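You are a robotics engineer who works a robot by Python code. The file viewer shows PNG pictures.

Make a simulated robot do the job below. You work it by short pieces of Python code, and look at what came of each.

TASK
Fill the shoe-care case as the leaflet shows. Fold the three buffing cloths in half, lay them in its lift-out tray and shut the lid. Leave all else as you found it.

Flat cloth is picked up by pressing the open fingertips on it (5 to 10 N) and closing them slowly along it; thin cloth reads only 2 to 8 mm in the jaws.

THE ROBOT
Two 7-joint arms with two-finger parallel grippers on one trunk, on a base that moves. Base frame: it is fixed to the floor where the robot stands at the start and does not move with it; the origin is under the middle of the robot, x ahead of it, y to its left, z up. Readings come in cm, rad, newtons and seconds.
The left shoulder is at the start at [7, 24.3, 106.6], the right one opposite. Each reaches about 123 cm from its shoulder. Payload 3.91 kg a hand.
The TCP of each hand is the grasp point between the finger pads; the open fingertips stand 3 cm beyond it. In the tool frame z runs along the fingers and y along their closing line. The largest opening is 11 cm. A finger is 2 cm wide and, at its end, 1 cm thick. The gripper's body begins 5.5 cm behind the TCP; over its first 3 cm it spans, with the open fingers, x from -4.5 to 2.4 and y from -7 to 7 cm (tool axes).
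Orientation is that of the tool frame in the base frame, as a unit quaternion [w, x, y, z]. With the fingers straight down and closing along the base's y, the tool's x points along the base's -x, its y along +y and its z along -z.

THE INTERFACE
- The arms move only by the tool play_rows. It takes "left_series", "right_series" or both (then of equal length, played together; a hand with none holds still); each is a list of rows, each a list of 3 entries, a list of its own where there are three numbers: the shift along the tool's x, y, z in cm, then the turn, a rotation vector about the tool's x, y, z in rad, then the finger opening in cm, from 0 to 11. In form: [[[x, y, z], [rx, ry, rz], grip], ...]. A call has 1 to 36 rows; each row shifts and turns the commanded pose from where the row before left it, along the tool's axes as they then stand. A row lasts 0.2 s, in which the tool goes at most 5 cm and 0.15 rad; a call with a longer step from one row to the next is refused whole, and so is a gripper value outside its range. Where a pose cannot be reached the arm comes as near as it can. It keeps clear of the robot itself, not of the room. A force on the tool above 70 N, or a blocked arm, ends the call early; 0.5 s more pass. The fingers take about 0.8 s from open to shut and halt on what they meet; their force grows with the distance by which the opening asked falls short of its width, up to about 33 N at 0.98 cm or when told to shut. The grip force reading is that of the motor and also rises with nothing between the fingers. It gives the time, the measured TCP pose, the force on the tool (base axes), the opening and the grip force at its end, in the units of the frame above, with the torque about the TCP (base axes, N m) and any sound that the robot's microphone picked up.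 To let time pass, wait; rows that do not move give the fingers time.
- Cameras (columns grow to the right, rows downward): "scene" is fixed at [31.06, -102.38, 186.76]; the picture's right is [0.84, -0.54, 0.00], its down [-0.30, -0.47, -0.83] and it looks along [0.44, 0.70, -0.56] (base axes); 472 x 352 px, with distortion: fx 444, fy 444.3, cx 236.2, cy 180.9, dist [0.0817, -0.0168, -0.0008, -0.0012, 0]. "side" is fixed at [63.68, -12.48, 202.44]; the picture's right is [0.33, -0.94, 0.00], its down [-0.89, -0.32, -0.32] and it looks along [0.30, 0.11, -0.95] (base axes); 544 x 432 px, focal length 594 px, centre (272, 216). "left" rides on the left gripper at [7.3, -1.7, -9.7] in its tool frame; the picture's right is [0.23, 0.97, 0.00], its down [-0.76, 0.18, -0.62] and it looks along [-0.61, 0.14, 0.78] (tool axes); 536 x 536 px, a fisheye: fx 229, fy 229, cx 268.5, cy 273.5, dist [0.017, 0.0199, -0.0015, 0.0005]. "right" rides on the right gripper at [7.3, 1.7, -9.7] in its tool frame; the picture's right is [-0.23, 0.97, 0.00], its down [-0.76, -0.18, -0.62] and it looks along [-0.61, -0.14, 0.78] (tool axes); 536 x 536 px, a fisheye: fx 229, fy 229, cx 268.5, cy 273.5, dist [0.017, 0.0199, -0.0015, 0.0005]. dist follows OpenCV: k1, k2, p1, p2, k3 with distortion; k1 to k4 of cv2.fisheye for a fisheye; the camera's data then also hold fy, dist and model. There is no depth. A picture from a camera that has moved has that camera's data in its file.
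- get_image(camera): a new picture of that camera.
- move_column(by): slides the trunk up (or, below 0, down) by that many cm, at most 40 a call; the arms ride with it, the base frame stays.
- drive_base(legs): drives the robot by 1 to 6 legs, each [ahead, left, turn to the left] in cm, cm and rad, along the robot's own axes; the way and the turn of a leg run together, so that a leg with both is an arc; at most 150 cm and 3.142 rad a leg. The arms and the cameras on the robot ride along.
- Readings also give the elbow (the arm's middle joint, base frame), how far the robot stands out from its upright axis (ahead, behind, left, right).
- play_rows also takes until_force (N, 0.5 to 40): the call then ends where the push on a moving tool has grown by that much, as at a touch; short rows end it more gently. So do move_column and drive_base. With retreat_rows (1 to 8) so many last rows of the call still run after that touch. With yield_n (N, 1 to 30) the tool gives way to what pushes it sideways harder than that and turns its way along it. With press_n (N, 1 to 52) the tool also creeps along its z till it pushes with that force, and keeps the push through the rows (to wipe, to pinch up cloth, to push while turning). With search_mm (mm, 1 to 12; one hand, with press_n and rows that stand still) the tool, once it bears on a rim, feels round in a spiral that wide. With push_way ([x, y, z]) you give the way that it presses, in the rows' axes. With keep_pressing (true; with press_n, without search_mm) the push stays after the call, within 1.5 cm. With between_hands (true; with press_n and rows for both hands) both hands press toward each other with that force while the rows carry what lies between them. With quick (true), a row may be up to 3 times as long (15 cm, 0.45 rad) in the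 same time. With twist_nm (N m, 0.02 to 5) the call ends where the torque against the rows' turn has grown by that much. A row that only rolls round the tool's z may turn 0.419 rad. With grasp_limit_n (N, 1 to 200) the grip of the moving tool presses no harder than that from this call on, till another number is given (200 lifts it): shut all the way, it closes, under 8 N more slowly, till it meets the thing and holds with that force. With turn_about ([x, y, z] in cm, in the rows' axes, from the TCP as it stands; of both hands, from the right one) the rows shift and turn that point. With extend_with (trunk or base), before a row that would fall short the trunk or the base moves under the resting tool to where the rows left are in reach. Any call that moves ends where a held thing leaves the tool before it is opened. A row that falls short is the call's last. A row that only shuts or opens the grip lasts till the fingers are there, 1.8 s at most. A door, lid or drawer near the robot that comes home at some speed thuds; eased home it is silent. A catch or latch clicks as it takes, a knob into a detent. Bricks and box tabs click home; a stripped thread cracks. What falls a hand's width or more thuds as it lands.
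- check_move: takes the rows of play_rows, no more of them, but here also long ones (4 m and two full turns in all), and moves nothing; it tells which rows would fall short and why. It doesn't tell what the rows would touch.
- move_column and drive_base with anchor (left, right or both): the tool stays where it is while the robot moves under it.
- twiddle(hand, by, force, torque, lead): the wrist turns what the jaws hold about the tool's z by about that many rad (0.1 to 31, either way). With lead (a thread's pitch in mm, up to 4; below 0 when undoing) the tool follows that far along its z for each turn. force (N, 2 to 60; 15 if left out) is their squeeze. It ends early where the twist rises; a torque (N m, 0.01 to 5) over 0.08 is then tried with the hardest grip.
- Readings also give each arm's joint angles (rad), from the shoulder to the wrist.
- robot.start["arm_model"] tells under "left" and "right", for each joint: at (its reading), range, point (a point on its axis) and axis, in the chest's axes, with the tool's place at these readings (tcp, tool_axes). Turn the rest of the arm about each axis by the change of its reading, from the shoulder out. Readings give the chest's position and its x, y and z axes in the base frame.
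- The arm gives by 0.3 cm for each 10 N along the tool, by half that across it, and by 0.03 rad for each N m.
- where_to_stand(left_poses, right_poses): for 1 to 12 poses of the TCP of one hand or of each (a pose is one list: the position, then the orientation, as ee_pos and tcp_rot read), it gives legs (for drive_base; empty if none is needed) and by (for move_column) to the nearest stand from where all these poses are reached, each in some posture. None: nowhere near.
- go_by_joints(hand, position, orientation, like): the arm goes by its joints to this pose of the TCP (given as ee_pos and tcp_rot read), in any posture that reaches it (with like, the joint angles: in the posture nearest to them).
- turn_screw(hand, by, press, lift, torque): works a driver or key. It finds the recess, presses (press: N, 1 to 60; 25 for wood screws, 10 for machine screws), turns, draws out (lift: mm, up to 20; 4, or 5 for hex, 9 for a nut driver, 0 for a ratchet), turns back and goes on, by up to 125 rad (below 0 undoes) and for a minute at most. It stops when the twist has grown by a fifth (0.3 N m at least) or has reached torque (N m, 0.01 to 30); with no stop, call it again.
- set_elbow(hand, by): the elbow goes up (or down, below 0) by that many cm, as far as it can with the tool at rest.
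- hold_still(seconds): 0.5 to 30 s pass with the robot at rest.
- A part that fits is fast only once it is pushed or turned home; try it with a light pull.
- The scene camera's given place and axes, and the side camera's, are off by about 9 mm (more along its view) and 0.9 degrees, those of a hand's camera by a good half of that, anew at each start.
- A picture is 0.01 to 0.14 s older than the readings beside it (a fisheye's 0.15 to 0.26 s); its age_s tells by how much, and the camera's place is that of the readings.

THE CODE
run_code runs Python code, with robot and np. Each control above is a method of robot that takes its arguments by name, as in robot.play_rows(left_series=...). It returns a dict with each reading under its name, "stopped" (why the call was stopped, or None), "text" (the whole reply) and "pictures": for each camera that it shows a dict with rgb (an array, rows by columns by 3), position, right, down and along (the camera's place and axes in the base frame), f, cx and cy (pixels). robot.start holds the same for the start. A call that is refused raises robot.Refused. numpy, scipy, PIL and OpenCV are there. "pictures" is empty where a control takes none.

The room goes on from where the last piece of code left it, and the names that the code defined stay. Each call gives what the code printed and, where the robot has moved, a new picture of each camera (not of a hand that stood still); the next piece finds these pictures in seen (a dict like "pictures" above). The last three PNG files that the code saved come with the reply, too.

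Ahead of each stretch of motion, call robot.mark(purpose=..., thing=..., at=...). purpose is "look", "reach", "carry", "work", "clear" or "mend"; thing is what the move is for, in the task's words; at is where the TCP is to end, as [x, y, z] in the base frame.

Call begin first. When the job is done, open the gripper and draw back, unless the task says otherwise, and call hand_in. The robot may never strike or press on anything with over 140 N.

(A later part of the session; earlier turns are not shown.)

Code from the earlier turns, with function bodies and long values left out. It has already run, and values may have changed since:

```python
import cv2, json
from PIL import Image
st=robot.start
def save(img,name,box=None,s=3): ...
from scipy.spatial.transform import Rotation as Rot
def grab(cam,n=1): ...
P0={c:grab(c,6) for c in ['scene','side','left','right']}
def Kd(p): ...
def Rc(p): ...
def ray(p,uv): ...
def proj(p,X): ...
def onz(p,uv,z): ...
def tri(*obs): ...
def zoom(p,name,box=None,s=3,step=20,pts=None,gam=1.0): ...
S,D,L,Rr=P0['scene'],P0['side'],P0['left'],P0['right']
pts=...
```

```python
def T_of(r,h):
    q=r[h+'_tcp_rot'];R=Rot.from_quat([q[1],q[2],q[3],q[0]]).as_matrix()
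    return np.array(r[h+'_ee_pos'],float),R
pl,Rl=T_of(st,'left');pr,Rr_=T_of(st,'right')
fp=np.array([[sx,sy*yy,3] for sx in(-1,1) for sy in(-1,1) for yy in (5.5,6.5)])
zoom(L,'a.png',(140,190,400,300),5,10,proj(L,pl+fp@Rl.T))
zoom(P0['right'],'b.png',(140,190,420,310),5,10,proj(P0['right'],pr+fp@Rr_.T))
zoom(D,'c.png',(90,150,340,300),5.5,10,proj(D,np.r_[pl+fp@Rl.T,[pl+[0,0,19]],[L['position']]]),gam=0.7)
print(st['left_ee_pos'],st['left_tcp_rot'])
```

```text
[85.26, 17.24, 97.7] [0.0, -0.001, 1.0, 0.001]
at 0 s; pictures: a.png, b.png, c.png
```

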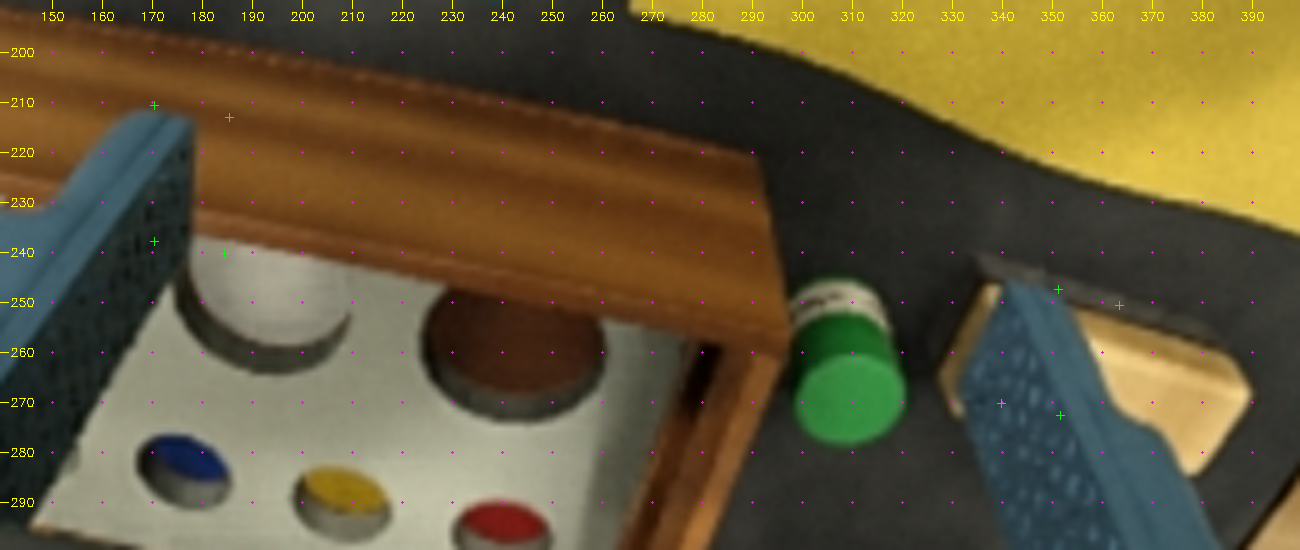

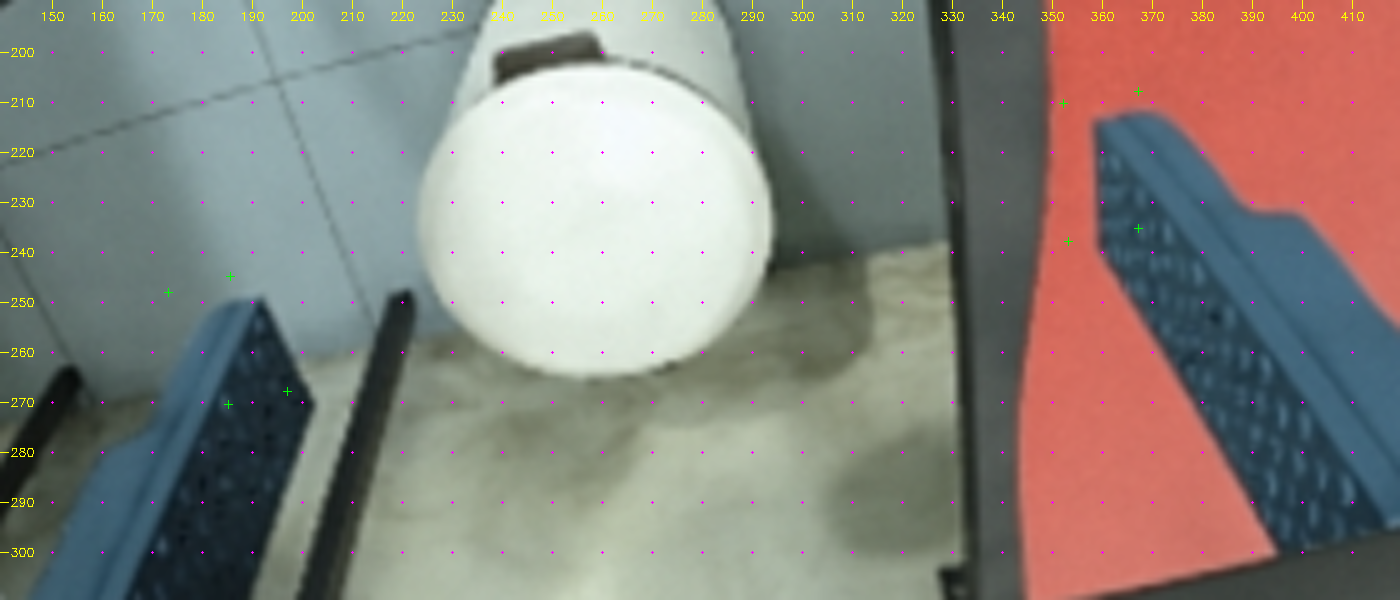

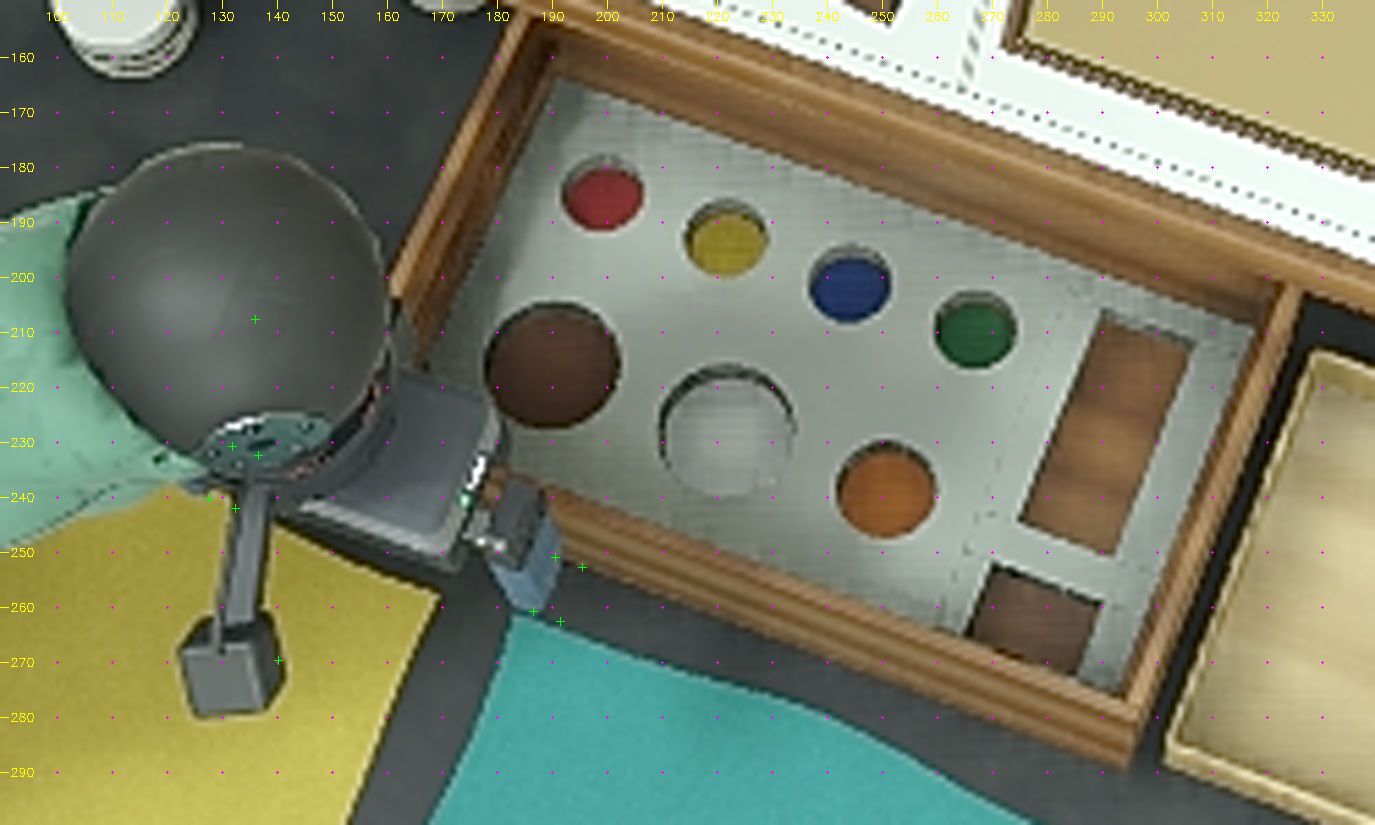

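```python
from scipy.optimize import least_squares
CAMS=['scene','side','left','right']
cal={c:np.zeros(6) for c in CAMS}   # offsets in camera's own axes: pos (cm), rotvec
def corr(p,cam,c=None):
    c=cal[cam] if c is None else c
    R=Rc(p); U,_,Vt=np.linalg.svd(R); R=U@Vt
    R2=R@Rot.from_rotvec(c[3:]).as_matrix()
    q=dict(p); q['position']=p['position']+R@c[:3]; q['right'],q['down'],q['along']=R2.T
    return q
V={'S0':('scene',S),'D0':('side',D),'L0':('left',L),'R0':('right',P0['right'])}
OBS=[];KN=[]
nm={id(S):'S0',id(D):'D0',id(L):'L0'}
for k,o in pts.items():
    if k=='yelBL': o=o
    for p,uv in o: OBS.append([nm[id(p)],k,uv,0.6])
OBS+= [['R0','tealFR',(507.5,174.7),.6],['R0','tealBR',(466,294),.6],['R0','redFL',(495.3,177.5),.6],['S0','redFL',(155.6,301.8),.6],['R0','caseFRtop',(485,333.5),1],['R0','caseFRbot',(467,304),1],['L0','hWht',(192.3,250.5),1]]
for uv,t in [((178.5,213.5),(1,-5.5,3)),((178,239),(-1,-5.5,3)),((340,246),(1,5.5,3)),((331.5,267),(-1,5.5,3))]:
    KN.append(['L0',pl+Rl@np.array(t),uv,1.0])
for uv,t in [((192,249),(1,-5.5,3)),((202.5,270.5),(-1,-5.5,3)),((358.5,213.5),(1,5.5,3)),((359,240),(-1,5.5,3))]:
    KN.append(['R0',pr+Rr_@np.array(t),uv,1.0])
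KN+=[['D0',pl+[0,0,19],(131.3,204.7),1.0],['S0',pl+[0,0,19],(178.3,134.3),1.0],['S0',pr+[0,0,19],(196.3,301),1.5]]
ZG={'table':['tealBL','tealBR','tealFR','tealFL','yelBR','yelBL','yelFR','yelFL','redBL','redBR','redFL'],
    'insert':['hRed','hYel','hBlu','hGrn','hBrn','hWht','hOra'],'trayrim':['trayFL','trayFR','trayBR','trayBL'],'rim':['caseFRtop','caseBRtop']}
ZK={}
PT={}
def BA(verbose=True):
    names=sorted({o[1] for o in OBS})
    X0=[]
    for n in names:
        if n in PT: X0.append(PT[n]);continue
        ob=[(corr(V[o[0]][1],V[o[0]][0]),o[2]) for o in OBS if o[1]==n]
        X0.append(tri(*ob)[0] if len(ob)>1 else onz(ob[0][0],ob[0][1],82)[0])
    idx={n:i for i,n in enumerate(names)}
    byv={v:[o for o in OBS if o[0]==v] for v in V}
    def res(x,det=False):
        cs={c:x[6*i:6*i+6] for i,c in enumerate(CAMS)};X=x[24:].reshape(-1,3);out=[];dd=[]
        for c in CAMS:
            s=1 if c in('scene','side') else .6
            out+= [cs[c][:3]/(.6*s),cs[c][3:]/(np.radians(.6)*s)]
        for v,(c,p) in V.items():
            q=corr(p,c,cs[c]);o=byv[v]
            if o:
                e=proj(q,X[[idx[a[1]] for a in o]])-np.array([a[2] for a in o])
                out.append((e/np.array([a[3] for a in o])[:,None]).ravel()); dd+=[(v,a[1],b) for a,b in zip(o,e)]
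            o=[k for k in KN if k[0]==v]
            if o:
                e=proj(q,np.array([a[1] for a in o]))-np.array([a[2] for a in o])
                out.append((e/np.array([a[3] for a in o])[:,None]).ravel()); dd+=[(v,'known',b) for b in e]
        for g,l in ZG.items():
            z=X[[idx[n] for n in l if n in idx],2]
            if len(z): 
                out.append((z-z.mean())/.05)
                if g in ZK: out.append(np.array([(z.mean()-ZK[g])/.05]))
        return dd if det else np.concatenate(out)
    x0=np.r_[np.concatenate([cal[c] for c in CAMS]),np.ravel(X0)]
    s=least_squares(res,x0,loss='soft_l1',x_scale='jac',max_nfev=60)
    for i,c in enumerate(CAMS): cal[c]=s.x[6*i:6*i+6]
    for n in names: PT[n]=s.x[24:].reshape(-1,3)[idx[n]]
    if verbose:
        for c in CAMS: print(c,cal[c][:3].round(2),np.degrees(cal[c][3:]).round(2))
        dd=res(s.x,True);print('rms',np.sqrt(np.mean([e@e for _,_,e in dd])))
        for v,n,e in dd:
            if np.hypot(*e)>1.3: print('  res',v,n,e.round(1))
        for n in names: print(n,PT[n].round(2))
BA()
```

```text
scene [-0.2  -0.14  0.89] [-0.09  0.35 -0.47]
side [0.19 0.07 1.01] [-0.1   0.24 -0.24]
left [ 0.68  0.15 -0.45] [-0.03 -0.1   0.05]
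right [-0.37 -0.24 -0.05] [-0.17 -0.26  0.4 ]
rms 0.5537569071392359
  res S0 caseBRtop [-1.3  0.4]
  res S0 yelTop [0.2 1.4]
  res D0 caseFRtop [0.1 1.6]
  res L0 known [-1.9  1. ]
  res R0 caseFRbot [-1.4  0.5]
caseBRtop [106.61  -9.68  88.49]
caseFRbot [89.07 -9.22 80.15]
caseFRtop [89.29 -9.04 88.48]
hBlu [103.12   7.1   81.85]
hBrn [96.08 16.73 81.85]
hGrn [103.01   1.89  81.85]
hOra [95.78  2.93 81.85]
hRed [103.34  17.51  81.85]
hWht [95.98  9.56 81.86]
hYel [103.23  12.32  81.85]
redBL [ 86.21 -13.37  79.76]
redBR [ 85.15 -38.51  79.77]
redFL [ 60.88 -12.08  79.77]
shelfBR [115.74 -24.23 122.86]
shelfFR [ 93.64 -23.75 122.86]
tableBR [115.3  -40.93  79.43]
tealBL [86.88 14.78 79.77]
tealBR [ 85.87 -10.3   79.78]
tealFL [61.62 16.05 79.76]
tealFR [60.53 -9.04 79.77]
trayBL [106.34 -10.73  82.57]
trayBR [105.56 -40.28  82.56]
trayFL [ 89.43 -10.5   82.57]
trayFR [ 88.81 -39.99  82.56]
whtTop [104.35  38.51  83.27]
yelBL [87.74 43.17 79.77]
yelBR [86.66 17.88 79.77]
yelFL [62.33 44.22 79.77]
yelFR [61.22 19.18 79.77]
yelTop [110.77 -32.5   83.16]
at 0 s; pictures: none, as the robot has not moved
```

```python
def C(v): return corr(V[v][1],V[v][0])
def ortho(p,z,xr,yr,res=0.05,name=None,gam=1.0,grid=1,lab=2):
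    # picture: up = +x, left = +y
    xs=np.arange(xr[1],xr[0],-res);ys=np.arange(yr[1],yr[0],-res)
    X,Y=np.meshgrid(xs,ys,indexing='ij')
    uv=proj(p,np.c_[X.ravel(),Y.ravel(),np.full(X.size,z)]).reshape(X.shape+(2,)).astype(np.float32)
    im=cv2.remap(p['rgb'],uv[...,0],uv[...,1],cv2.INTER_CUBIC)
    if gam!=1: im=(255*(im/255.)**gam).astype(np.uint8)
    im=np.ascontiguousarray(im)
    if grid:
        for x in np.arange(np.ceil(xr[0]),xr[1],grid):
            r=int(round((xr[1]-x)/res))
            if x%lab==0: cv2.putText(im,'%g'%x,(2,r+4),0,.4,(255,255,0),1)
            for y in np.arange(np.ceil(yr[0]),yr[1],grid):
                c=int(round((yr[1]-y)/res)); 
                if r<im.shape[0] and c<im.shape[1]: im[r,c]=(255,0,255)
                if x%lab==0 and y%lab==0: cv2.circle(im,(c,r),1,(255,0,255),-1)
        for y in np.arange(np.ceil(yr[0]),yr[1],grid):
            if y%lab==0: cv2.putText(im,'%g'%y,(int((yr[1]-y)/res)-8,12),0,.4,(255,255,0),1)
    if name: Image.fromarray(im).save(name)
    return im
ortho(C('D0'),81.85,(86,110),(-12,26),0.03,'a.png',.7)
zoom(S,'b.png',(260,210,345,295),12,5,gam=.7)
zoom(S,'c.png',(165,125,305,230),9,5,gam=.6)
```

```text
at 0 s; pictures: a.png, b.png, c.png
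```

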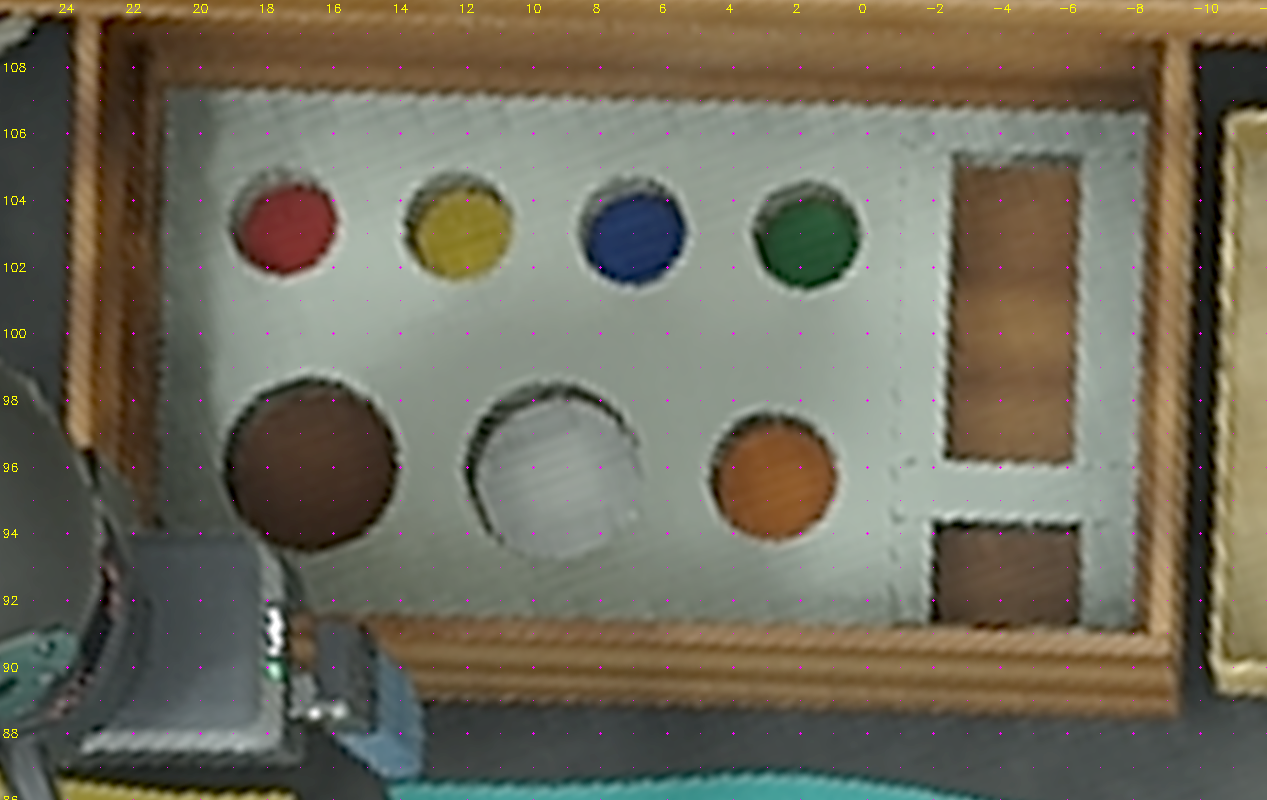

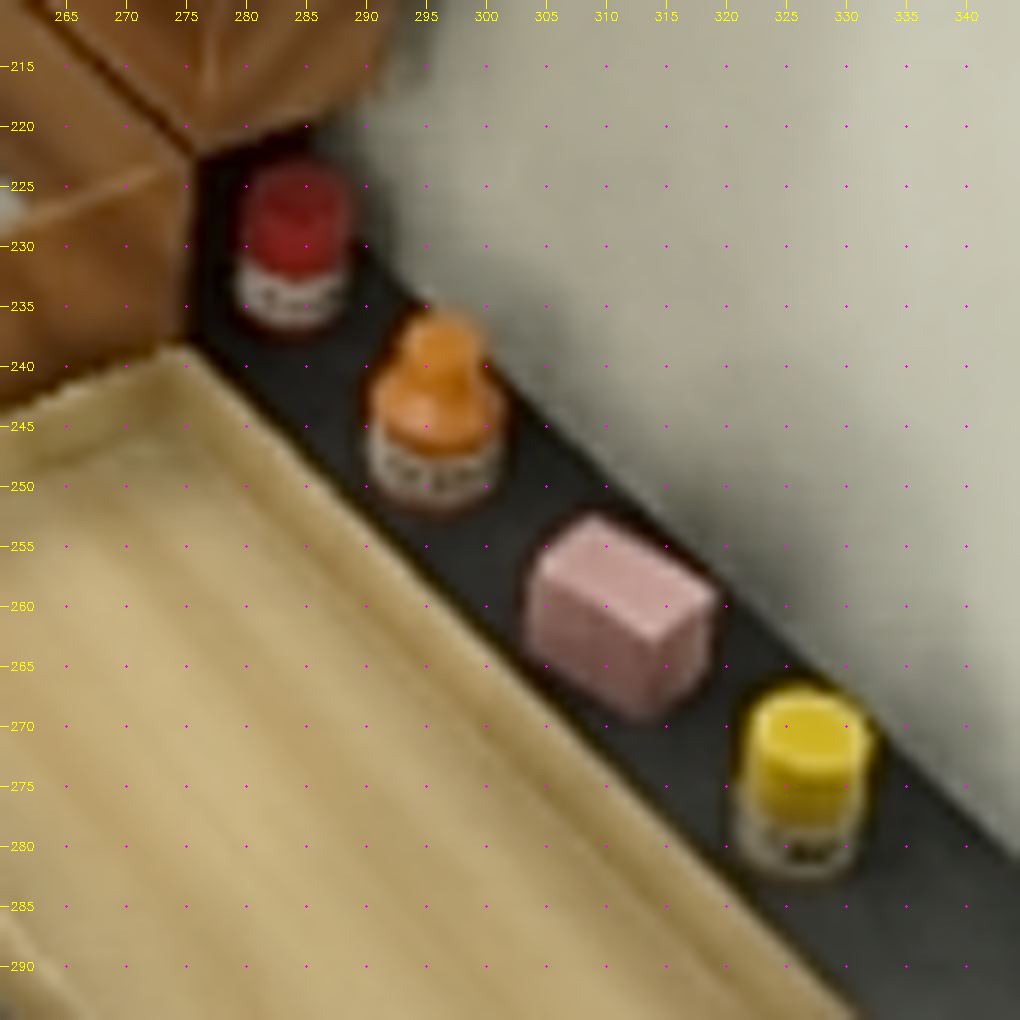

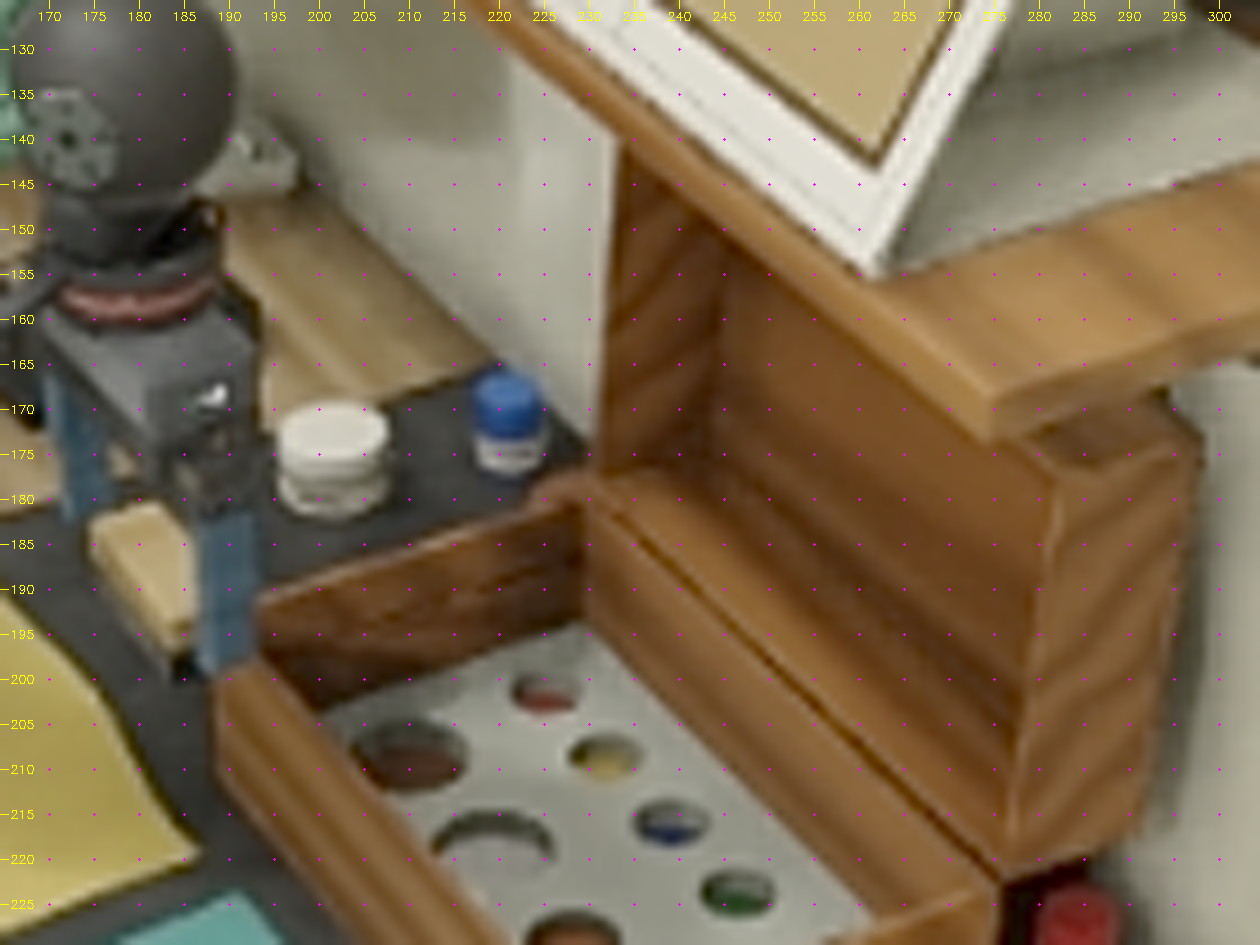

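```python
def ony(p,uv,y):
    v=ray(p,uv);o=p['position'];return o+v*((y-o[1])/v[:,1:2])
def onx(p,uv,x):
    v=ray(p,uv);o=p['position'];return o+v*((x-o[0])/v[:,0:1])
Sc,Dc,Lc=C('S0'),C('D0'),C('L0')
np.set_printoptions(precision=2,suppress=True,linewidth=150)
print('red top',onz(Sc,(284.3,226),83.3),'orange',onz(Sc,(296.5,238),84),onz(Sc,(295.8,248.5),79.8),'yel',onz(Sc,(327,270.3),83.3))
print('pink',onz(Sc,[(303.7,257.5),(309,252.3),(319.2,258.5),(314,263.5)],83.0),onz(Sc,[(313,270),(303.3,263.7)],79.8))
print('blue',onz(Sc,(220.8,168.5),83.3),'white',onz(Sc,(201.5,172.5),83.3),'brown',onz(Sc,(228.5,180.3),83.3), onz(Dc,(169,145.5),79.8))
print('green',onz(Lc,(309.5,269.3),83.3),onz(Lc,(307,254),79.8))
print('brush',onz(Lc,[(337,246),(383,261.5),(390,268),(379,285),(327.5,264)],82.5),onz(Sc,[(174.5,183),(182,180.5),(183,194.5)],82.5))
print('lid',ony(Sc,[(276.5,221.5),(291,216),(298,173),(281.5,178),(275.5,223)],-9.5))
print('case top',onz(Dc,[(186.5,151),(295.8,279.5),(326.5,201),(161,202)],88.5),onz(Lc,[(43,210),(297,257)],88.5))
print('shelf',onz(Dc,[(80,109),(416.5,231),(458.5,99)],122.86),onx(Sc,[(274.7,168.5),(274.5,173)],93.64))
print('bracket',onx(Sc,[(333,155),(330,176)],115.5),ony(Sc,[(304,164),(325,174)],-20))
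zoom(S,'a.png',(180,0,360,200),6,10,gam=.8)
```

```text
red top [[112.8   -7.88  83.3 ]] orange [[111.91 -15.8   84.  ]] [[111.55 -16.42  79.8 ]] yel [[111.01 -32.26  83.3 ]]
pink [[108.64 -23.71  83.  ]
 [111.73 -22.73  83.  ]
 [112.68 -26.74  83.  ]
 [109.71 -27.59  83.  ]] [[109.89 -27.4   79.8 ]
 [109.03 -23.49  79.8 ]]
blue [[113.    36.87  83.3 ]] white [[104.44  38.46  83.3 ]] brown [[111.08  27.47  83.3 ]] [[110.51  27.91  79.8 ]]
green [[94.63 25.85 83.3 ]] [[94.44 25.92 79.8 ]]
brush [[90.62 28.53 82.5 ]
 [91.22 36.59 82.5 ]
 [92.   38.46 82.5 ]
 [95.52 38.43 82.5 ]
 [93.71 28.36 82.5 ]] [[91.78 38.43 82.5 ]
 [95.22 38.46 82.5 ]
 [91.1  29.41 82.5 ]]
lid [[107.69  -9.5   88.74]
 [114.05  -9.5   88.47]
 [115.2   -9.5  106.12]
 [108.34  -9.5  106.55]
 [107.29  -9.5   88.24]]
case top [[107.26  21.1   88.5 ]
 [ 89.14  -9.14  88.5 ]
 [106.55  -9.76  88.5 ]
 [ 95.06  21.68  88.5 ]] [[89.23 -9.04 88.5 ]
 [89.81 21.98 88.5 ]]
shelf [[ 95.08  28.3  122.86]
 [ 93.6  -23.73 122.86]
 [115.74 -24.23 122.86]] [[ 93.64 -23.99 123.05]
 [ 93.64 -24.04 121.65]]
bracket [[115.5  -23.2  119.91]
 [115.5  -23.31 112.65]] [[107.59 -20.   117.73]
 [116.75 -20.   111.07]]
at 0 s; pictures: a.png
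```

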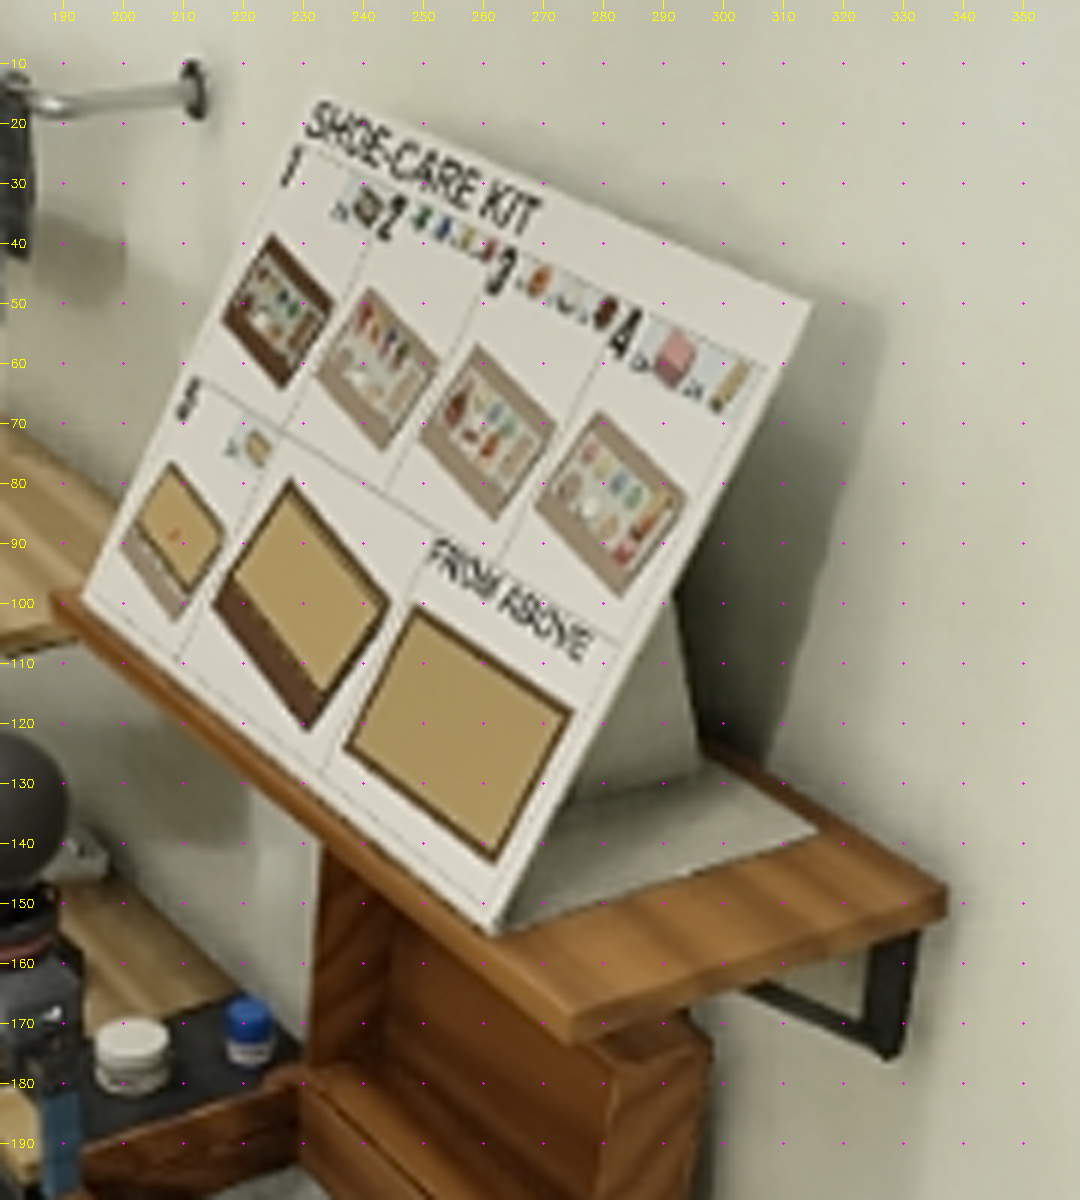

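```python
def tool_pt(p,uv,pos,R,axis,val):
    v=ray(p,uv)@R;o=(p['position']-pos)@R
    return o+v*((val-o[axis])/v[:,axis:axis+1])
print('bar front edge z=-5.5',tool_pt(Lc,[(103,288),(250,317),(403,331)],pl,Rl,2,-5.5))
print('bar x=2.4',tool_pt(Lc,[(103,288),(250,317),(403,331),(80,338),(418,376),(42,410),(437,445),(55,450)],pl,Rl,0,2.4))
print('finger x=1',tool_pt(Lc,[(178.5,213.5),(166,212),(151,231),(140,231),(103,278),(120,290),(340,246),(349,247),(362,272),(371,276),(396,330)],pl,Rl,0,1.0))
print('carrier x=1.2',tool_pt(Lc,[(81,292),(95,278),(115,282),(70,316)],pl,Rl,0,1.2))
print('side view body at z=-10',tool_pt(Dc,[(143,242),(170,250),(180,224),(166,216)],pl,Rl,2,-11))
print('side view body at z=-5.5',tool_pt(Dc,[(139,245),(173,254),(182,230),(188.5,239),(184,252)],pl,Rl,2,-5.5))
print('cam housing z=-12',tool_pt(Dc,[(121.5,267),(124.5,279.5),(137,279.5),(141,272),(139,262.5),(129,261.5)],pl,Rl,2,-11.5))
def box(x0,x1,y0,y1,z0,z1): return np.array([[x,y,z] for x in(x0,x1) for y in(y0,y1) for z in(z0,z1)],float)
zoom(S,'a.png',(145,115,215,205),12,5,proj(Sc,pl+np.r_[box(-4.5,2.4,-7,7,-5.5,-8.5),[[7.3,-1.7,-9.7]],box(-1,1,-6.5,6.5,3,3)]@Rl.T),gam=.55)
zoom(D,'b.png',(100,170,210,290),10,5,proj(Dc,pl+np.r_[box(-4.5,2.4,-7,7,-5.5,-8.5),[[7.3,-1.7,-9.7]],box(-1,1,-6.5,6.5,3,3)]@Rl.T),gam=.55)
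zoom(L,'c.png',(0,250,536,536),2.5,20,gam=.7)
```

```text
bar front edge z=-5.5 [[ 2.25 -5.43 -5.5 ]
 [ 2.28 -0.44 -5.5 ]
 [ 2.5   5.37 -5.5 ]]
bar x=2.4 [[  2.4   -5.31  -5.63]
 [  2.4   -0.46  -5.61]
 [  2.4    5.5   -5.41]
 [  2.4   -5.02  -7.55]
 [  2.4    5.28  -7.41]
 [  2.4   -5.04  -9.67]
 [  2.4    5.06  -9.8 ]
 [  2.4   -4.33 -10.36]]
finger x=1 [[ 1.   -5.49  2.95]
 [ 1.   -6.34  2.89]
 [ 1.   -6.25  0.34]
 [ 1.   -6.86  0.16]
 [ 1.   -6.76 -3.89]
 [ 1.   -5.65 -4.33]
 [ 1.    5.46  2.92]
 [ 1.    6.24  3.11]
 [ 1.    6.27  0.27]
 [ 1.    6.86  0.05]
 [ 1.    6.79 -4.13]]
carrier x=1.2 [[ 1.2  -7.09 -5.08]
 [ 1.2  -6.95 -4.18]
 [ 1.2  -5.94 -4.15]
 [ 1.2  -6.83 -6.27]]
side view body at z=-10 [[  3.1   -1.61 -11.  ]
 [  2.88  -6.25 -11.  ]
 [ -1.75  -6.09 -11.  ]
 [ -2.26  -3.4  -11.  ]]
side view body at z=-5.5 [[ 2.74  0.48 -5.5 ]
 [ 2.27 -5.62 -5.5 ]
 [-2.22 -5.44 -5.5 ]
 [-1.1  -7.11 -5.5 ]
 [ 1.31 -7.26 -5.5 ]]
cam housing z=-12 [[  8.15  -0.19 -11.5 ]
 [  9.84  -1.46 -11.5 ]
 [  9.18  -3.32 -11.5 ]
 [  7.86  -3.43 -11.5 ]
 [  6.54  -2.51 -11.5 ]
 [  6.92  -0.95 -11.5 ]]
at 0 s; pictures: a.png, b.png, c.png
```

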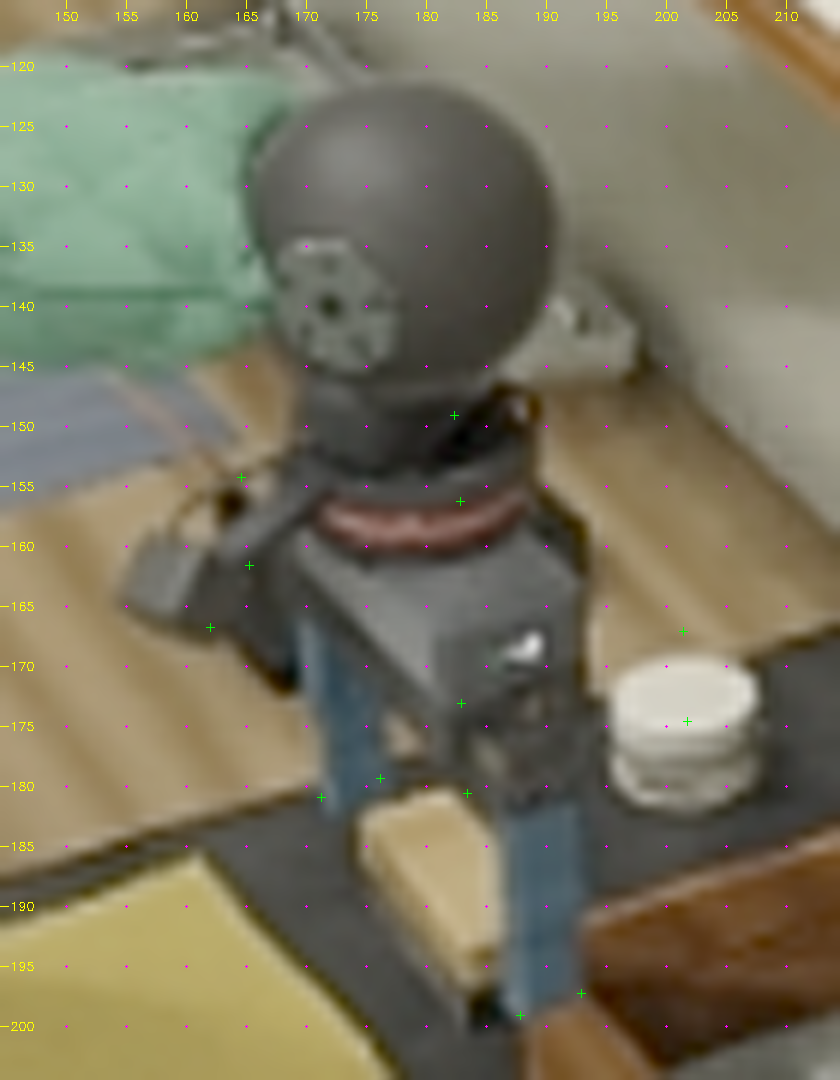

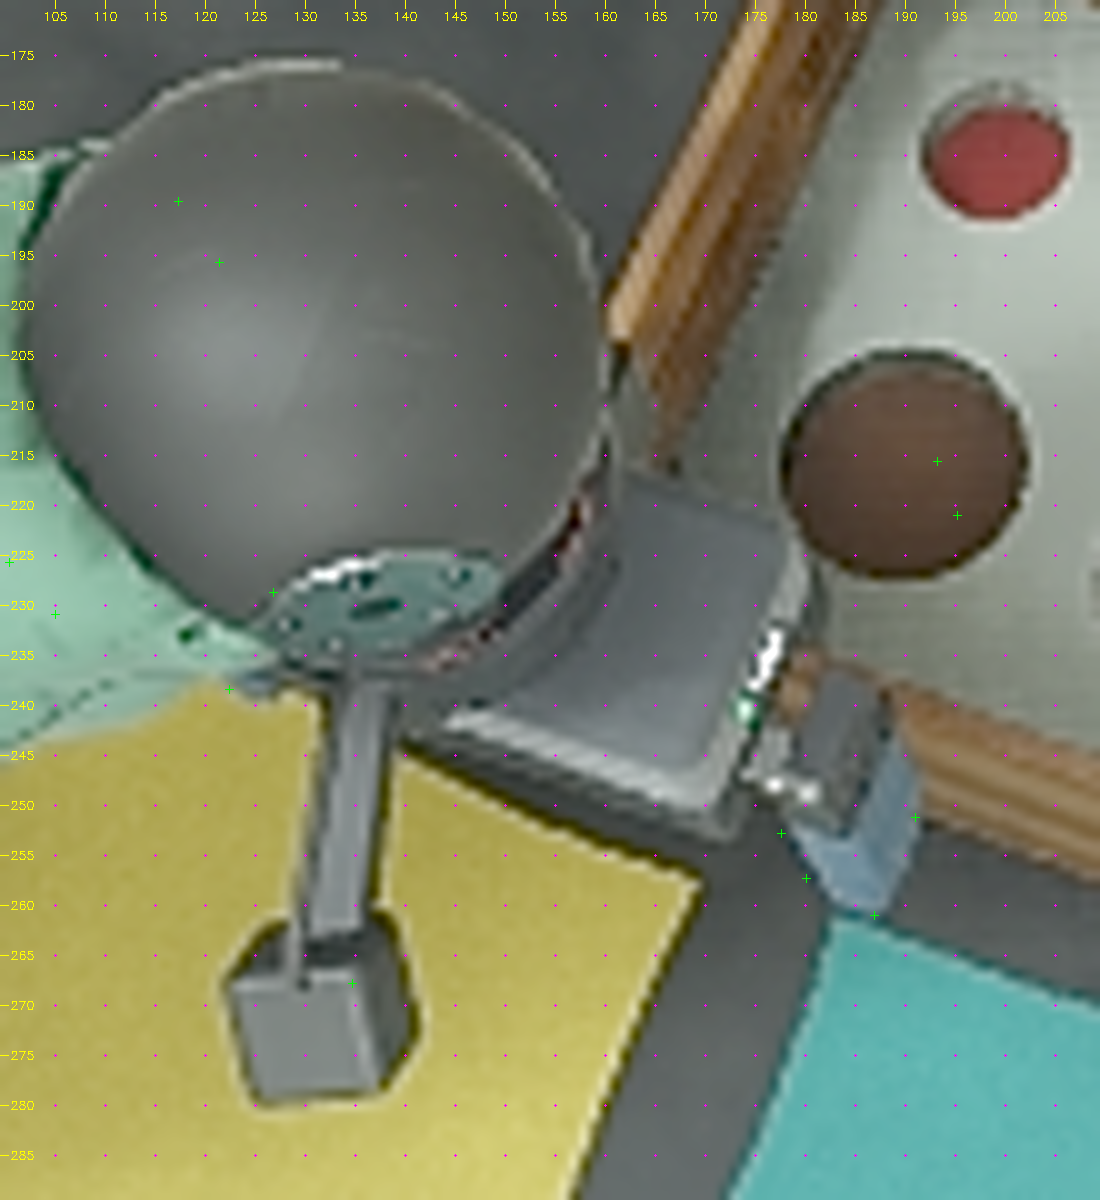

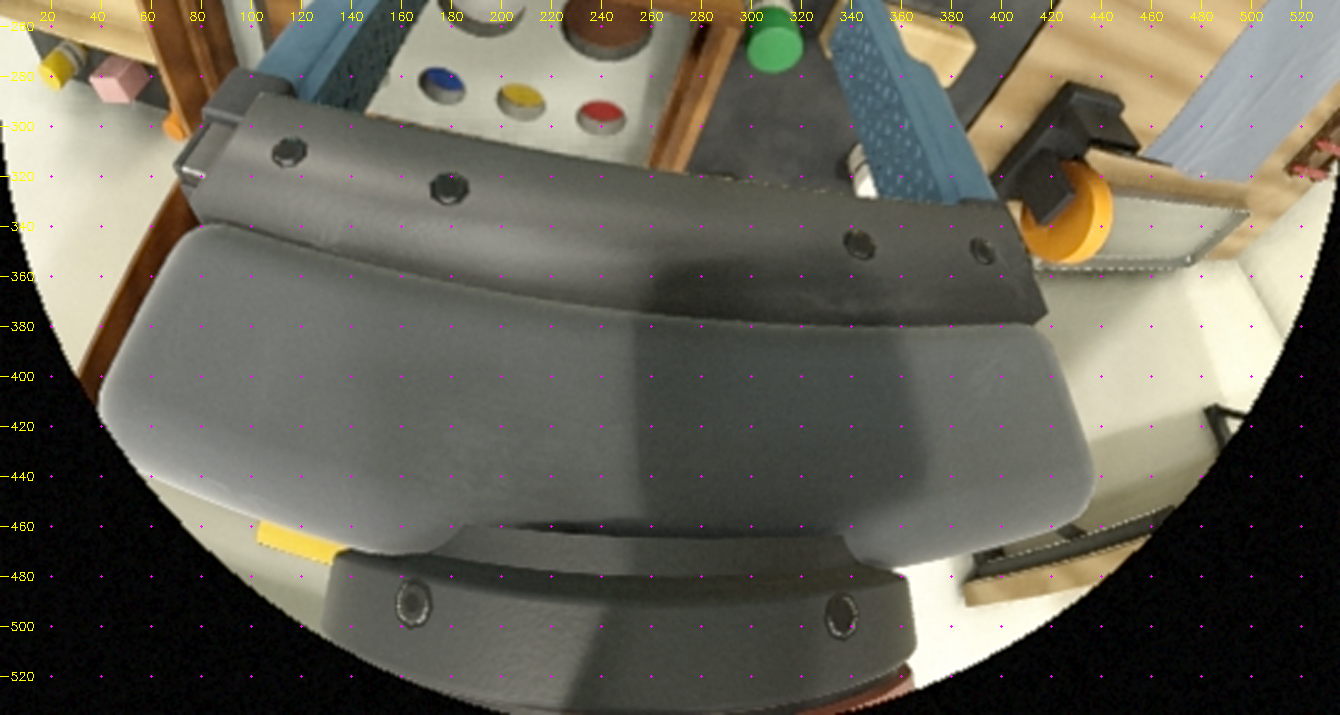

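```python
def surf(x0,x1,y0,y1,z0,z1,d=0.5):
    g=[np.linspace(a,b,max(2,int(np.ceil(abs(b-a)/d))+1)) for a,b in((x0,x1),(y0,y1),(z0,z1))]
    X,Y,Z=np.meshgrid(*g,indexing='ij');m=np.ones(X.shape,bool);m[1:-1,1:-1,1:-1]=False
    return np.c_[X[m],Y[m],Z[m]]
def handcloud(h,w):
    s=-1 if h=='left' else 1
    parts={}
    f=[]
    for sg in(-1,1):
        f+=[surf(-1,1,sg*w/2,sg*(w/2+.9),3,0.3),surf(-1,1,sg*w/2,sg*(w/2+1.4),0.3,-4.2),surf(-1.3,1.3,sg*w/2,sg*(w/2+1.6),-4.2,-6.3)]
    parts['finger']=np.c_[np.vstack(f),np.zeros(sum(len(a) for a in f))]
    b=np.vstack([surf(-2.4,2.4,-5.45,5.45,-5.5,-10.4,.7),surf(-4.5,-2.4,-2.6,2.6,-6.0,-10.6,.7)])
    parts['body']=np.c_[b,np.zeros(len(b))]
    parts['wrist']=np.array([[0,0,-12.5,3.6],[0,0,-14.5,3.6],[0,0,-19,4.6]])
    parts['cam']=np.array([[8.1,1.9*s,-10.8,2.1],[6,1.4*s,-11.5,1.0],[4.5,1.0*s,-12,1.0]])
    return parts
YAW=-0.021
def rz(a): return Rot.from_rotvec([0,0,a]).as_matrix()
CO=np.array([89.25,-9.1,0]);CR=rz(YAW)   # case frame: origin front right corner
def cbox(x0,x1,y0,y1,z0,z1,R=None,o=None):
    R=CR if R is None else R;o=CO if o is None else o
    return ('b',o+R@np.array([(x0+x1)/2,(y0+y1)/2,(z0+z1)/2]),R,np.abs([x1-x0,y1-y0,z1-z0])/2)
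TZ=79.8
ENV={'table':cbox(-32,26.6,-31.5,56,TZ-2,TZ),'wall':cbox(26.7,40,-200,200,0,250),
'shelf':cbox(4.5,27,-15.2,37.8,121.0,123),'leaflet':cbox(6,26,-10,35,123,150),
'brR':cbox(15,27,-15,-11,112,121),'brL':cbox(15,27,33,37.5,112,121),
'cF':cbox(0,.7,0,31.1,TZ,88.5),'cB':cbox(17.2,17.95,0,31.1,TZ,88.5),'cR':cbox(0,17.9,0,.7,TZ,88.5),'cL':cbox(0,17.9,30.4,31.1,TZ,88.5),
'ledR':cbox(0,17.9,0,1.3,TZ,86.2),'ledL':cbox(0,17.9,29.8,31.1,TZ,86.2),'insert':cbox(0,17.9,0,31.1,TZ,81.85),
'lidR':cbox(18.2,26,0,.7,88.4,106.6),'lidL':cbox(18.2,26,30.4,31.1,88.4,106.6),'lidB':cbox(18.2,25.2,0,31.1,88.4,89.3),'lidT':cbox(18.9,26,0,31.1,105.5,106.6),'lidP':cbox(24.3,26,0,31.1,88.4,106.6),
'tray':cbox(0.2,17.3,-30.9,-1.3,TZ,82.6)}
def cyl(x,y,r,z0,z1): return ('c',np.array([x,y,(z0+z1)/2]),r,(z1-z0)/2)
ITEM={'green':cyl(94.55,25.9,1.4,TZ,83.3),'blue':cyl(112.8,36.7,1.4,TZ,83.3),'yellow':cyl(110.8,-32.4,1.4,TZ,83.3),'red':cyl(112.6,-8.1,1.4,TZ,83.3),
'white':cyl(104.4,38.5,2.4,TZ,83.3),'brown':cyl(110.8,27.6,2.4,TZ,83.3),'orange':cyl(111.7,-16.2,1.7,TZ,82.6),'orangecap':cyl(111.7,-16.2,1.0,TZ,84.2),
'pink':cbox(-1.6,1.6,-2,2,TZ,83.0,rz(.27),np.array([110.7,-25.2,0])),'brush':cbox(-1.75,1.75,-4.8,4.8,TZ,82.7,rz(-.08),np.array([93,33.5,0]))}
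def sdf(o,P):
    if o[0]=='b':
        q=np.abs((P-o[1])@o[2])-o[3]
    else:
        d=P-o[1];q=np.c_[np.hypot(d[:,0],d[:,1])-o[2],np.abs(d[:,2])-o[3]]
    return np.linalg.norm(np.maximum(q,0),axis=1)+np.minimum(q.max(1),0)
_hc={}
def clear(h,p,R,w,skip=(),n=3,extra=None,parts=None):
    key=(h,round(w,1))
    if key not in _hc:
        pr_=handcloud(h,key[1]);_hc[key]=(np.vstack(list(pr_.values())),np.concatenate([[k]*len(v) for k,v in pr_.items()]))
    A,lab=_hc[key]
    if extra is not None: A=np.vstack([A,extra]);lab=np.r_[lab,['load']*len(extra)]
    if parts: m=np.isin(lab,parts);A=A[m];lab=lab[m]
    P=p+A[:,:3]@R.T;out=[]
    for k,o in {**ENV,**ITEM}.items():
        if k in skip: continue
        if sdf(o,p[None])[0]>30: continue
        d=sdf(o,P)-A[:,3];i=d.argmin();out.append((round(float(d[i]),2),k,str(lab[i])))
    return sorted(out)[:n]
def ori(az,t,up=True,roll=0):
    # fingers point down, tilted by t (deg) toward azimuth az; camera on the upper/far side if up, else on near side
    a,t=np.radians([az,t]);z=np.array([np.cos(a)*np.sin(t),np.sin(a)*np.sin(t),-np.cos(t)])
    x=np.array([np.cos(a)*np.cos(t),np.sin(a)*np.cos(t),np.sin(t)])*(1 if up else -1)
    R=np.stack([x,np.cross(z,x),z],1)
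    if roll: R=Rot.from_rotvec(np.radians(roll)*np.array([np.cos(a),np.sin(a),0])).as_matrix()@R
    return R
best=[]
for az in range(45,91,5):
  for t in range(35,71,5):
    for gz in(82.0,82.5):
      for roll in (0,):
        R=ori(az,t,True,roll);g=np.array([112.6,-8.1,gz]);p=g-R[:,2]*2.3
        c=clear('right',p,R,4.0,('red','yellow'))
        c2=clear('right',p,R,4.0,('red','yellow','orange','orangecap'))
        best.append((c[0][0],az,t,gz,roll,c,c2[0]))
best.sort(key=lambda a:-a[0])
for b in best[:10]: print(b)
print()
best.sort(key=lambda a:-a[6][0])
for b in best[:5]: print(b)
```

```text
(0.28, 60, 55, 82.5, 0, [(0.28, 'wall', 'finger'), (0.52, 'cR', 'body'), (0.53, 'orangecap', 'body')], (0.28, 'wall', 'finger'))
(0.27, 60, 50, 82.5, 0, [(0.27, 'wall', 'finger'), (0.36, 'cR', 'body'), (0.46, 'cB', 'finger')], (0.27, 'wall', 'finger'))
(0.27, 60, 55, 82.0, 0, [(0.27, 'orangecap', 'body'), (0.28, 'cR', 'body'), (0.28, 'wall', 'finger')], (0.28, 'cR', 'body'))
(0.24, 65, 55, 82.5, 0, [(0.24, 'orangecap', 'body'), (0.26, 'wall', 'finger'), (0.92, 'cB', 'finger')], (0.26, 'wall', 'finger'))
(0.22, 60, 45, 82.5, 0, [(0.22, 'lidR', 'body'), (0.26, 'cR', 'body'), (0.26, 'wall', 'finger')], (0.22, 'lidR', 'body'))
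(0.18, 65, 50, 82.0, 0, [(0.18, 'wall', 'body'), (0.21, 'orangecap', 'body'), (0.51, 'cR', 'body')], (0.18, 'wall', 'body'))
(0.18, 65, 50, 82.5, 0, [(0.18, 'wall', 'body'), (0.56, 'orangecap', 'body'), (0.84, 'cR', 'body')], (0.18, 'wall', 'body'))
(0.16, 60, 50, 82.0, 0, [(0.16, 'cR', 'body'), (0.27, 'wall', 'finger'), (0.41, 'cB', 'body')], (0.16, 'cR', 'body'))
(0.12, 60, 60, 82.5, 0, [(0.12, 'orangecap', 'body'), (0.15, 'tray', 'body'), (0.3, 'wall', 'finger')], (0.15, 'tray', 'body'))
(0.09, 55, 60, 82.5, 0, [(0.09, 'cR', 'body'), (0.12, 'orangecap', 'body'), (0.15, 'tray', 'body')], (0.09, 'cR', 'body'))

(0.28, 60, 55, 82.5, 0, [(0.28, 'wall', 'finger'), (0.52, 'cR', 'body'), (0.53, 'orangecap', 'body')], (0.28, 'wall', 'finger'))
(0.27, 60, 55, 82.0, 0, [(0.27, 'orangecap', 'body'), (0.28, 'cR', 'body'), (0.28, 'wall', 'finger')], (0.28, 'cR', 'body'))
(0.27, 60, 50, 82.5, 0, [(0.27, 'wall', 'finger'), (0.36, 'cR', 'body'), (0.46, 'cB', 'finger')], (0.27, 'wall', 'finger'))
(0.24, 65, 55, 82.5, 0, [(0.24, 'orangecap', 'body'), (0.26, 'wall', 'finger'), (0.92, 'cB', 'finger')], (0.26, 'wall', 'finger'))
(0.06, 65, 55, 82.0, 0, [(0.06, 'orangecap', 'body'), (0.26, 'wall', 'finger'), (0.47, 'orange', 'body')], (0.26, 'wall', 'finger'))
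at 0 s; pictures: none, as the robot has not moved
```

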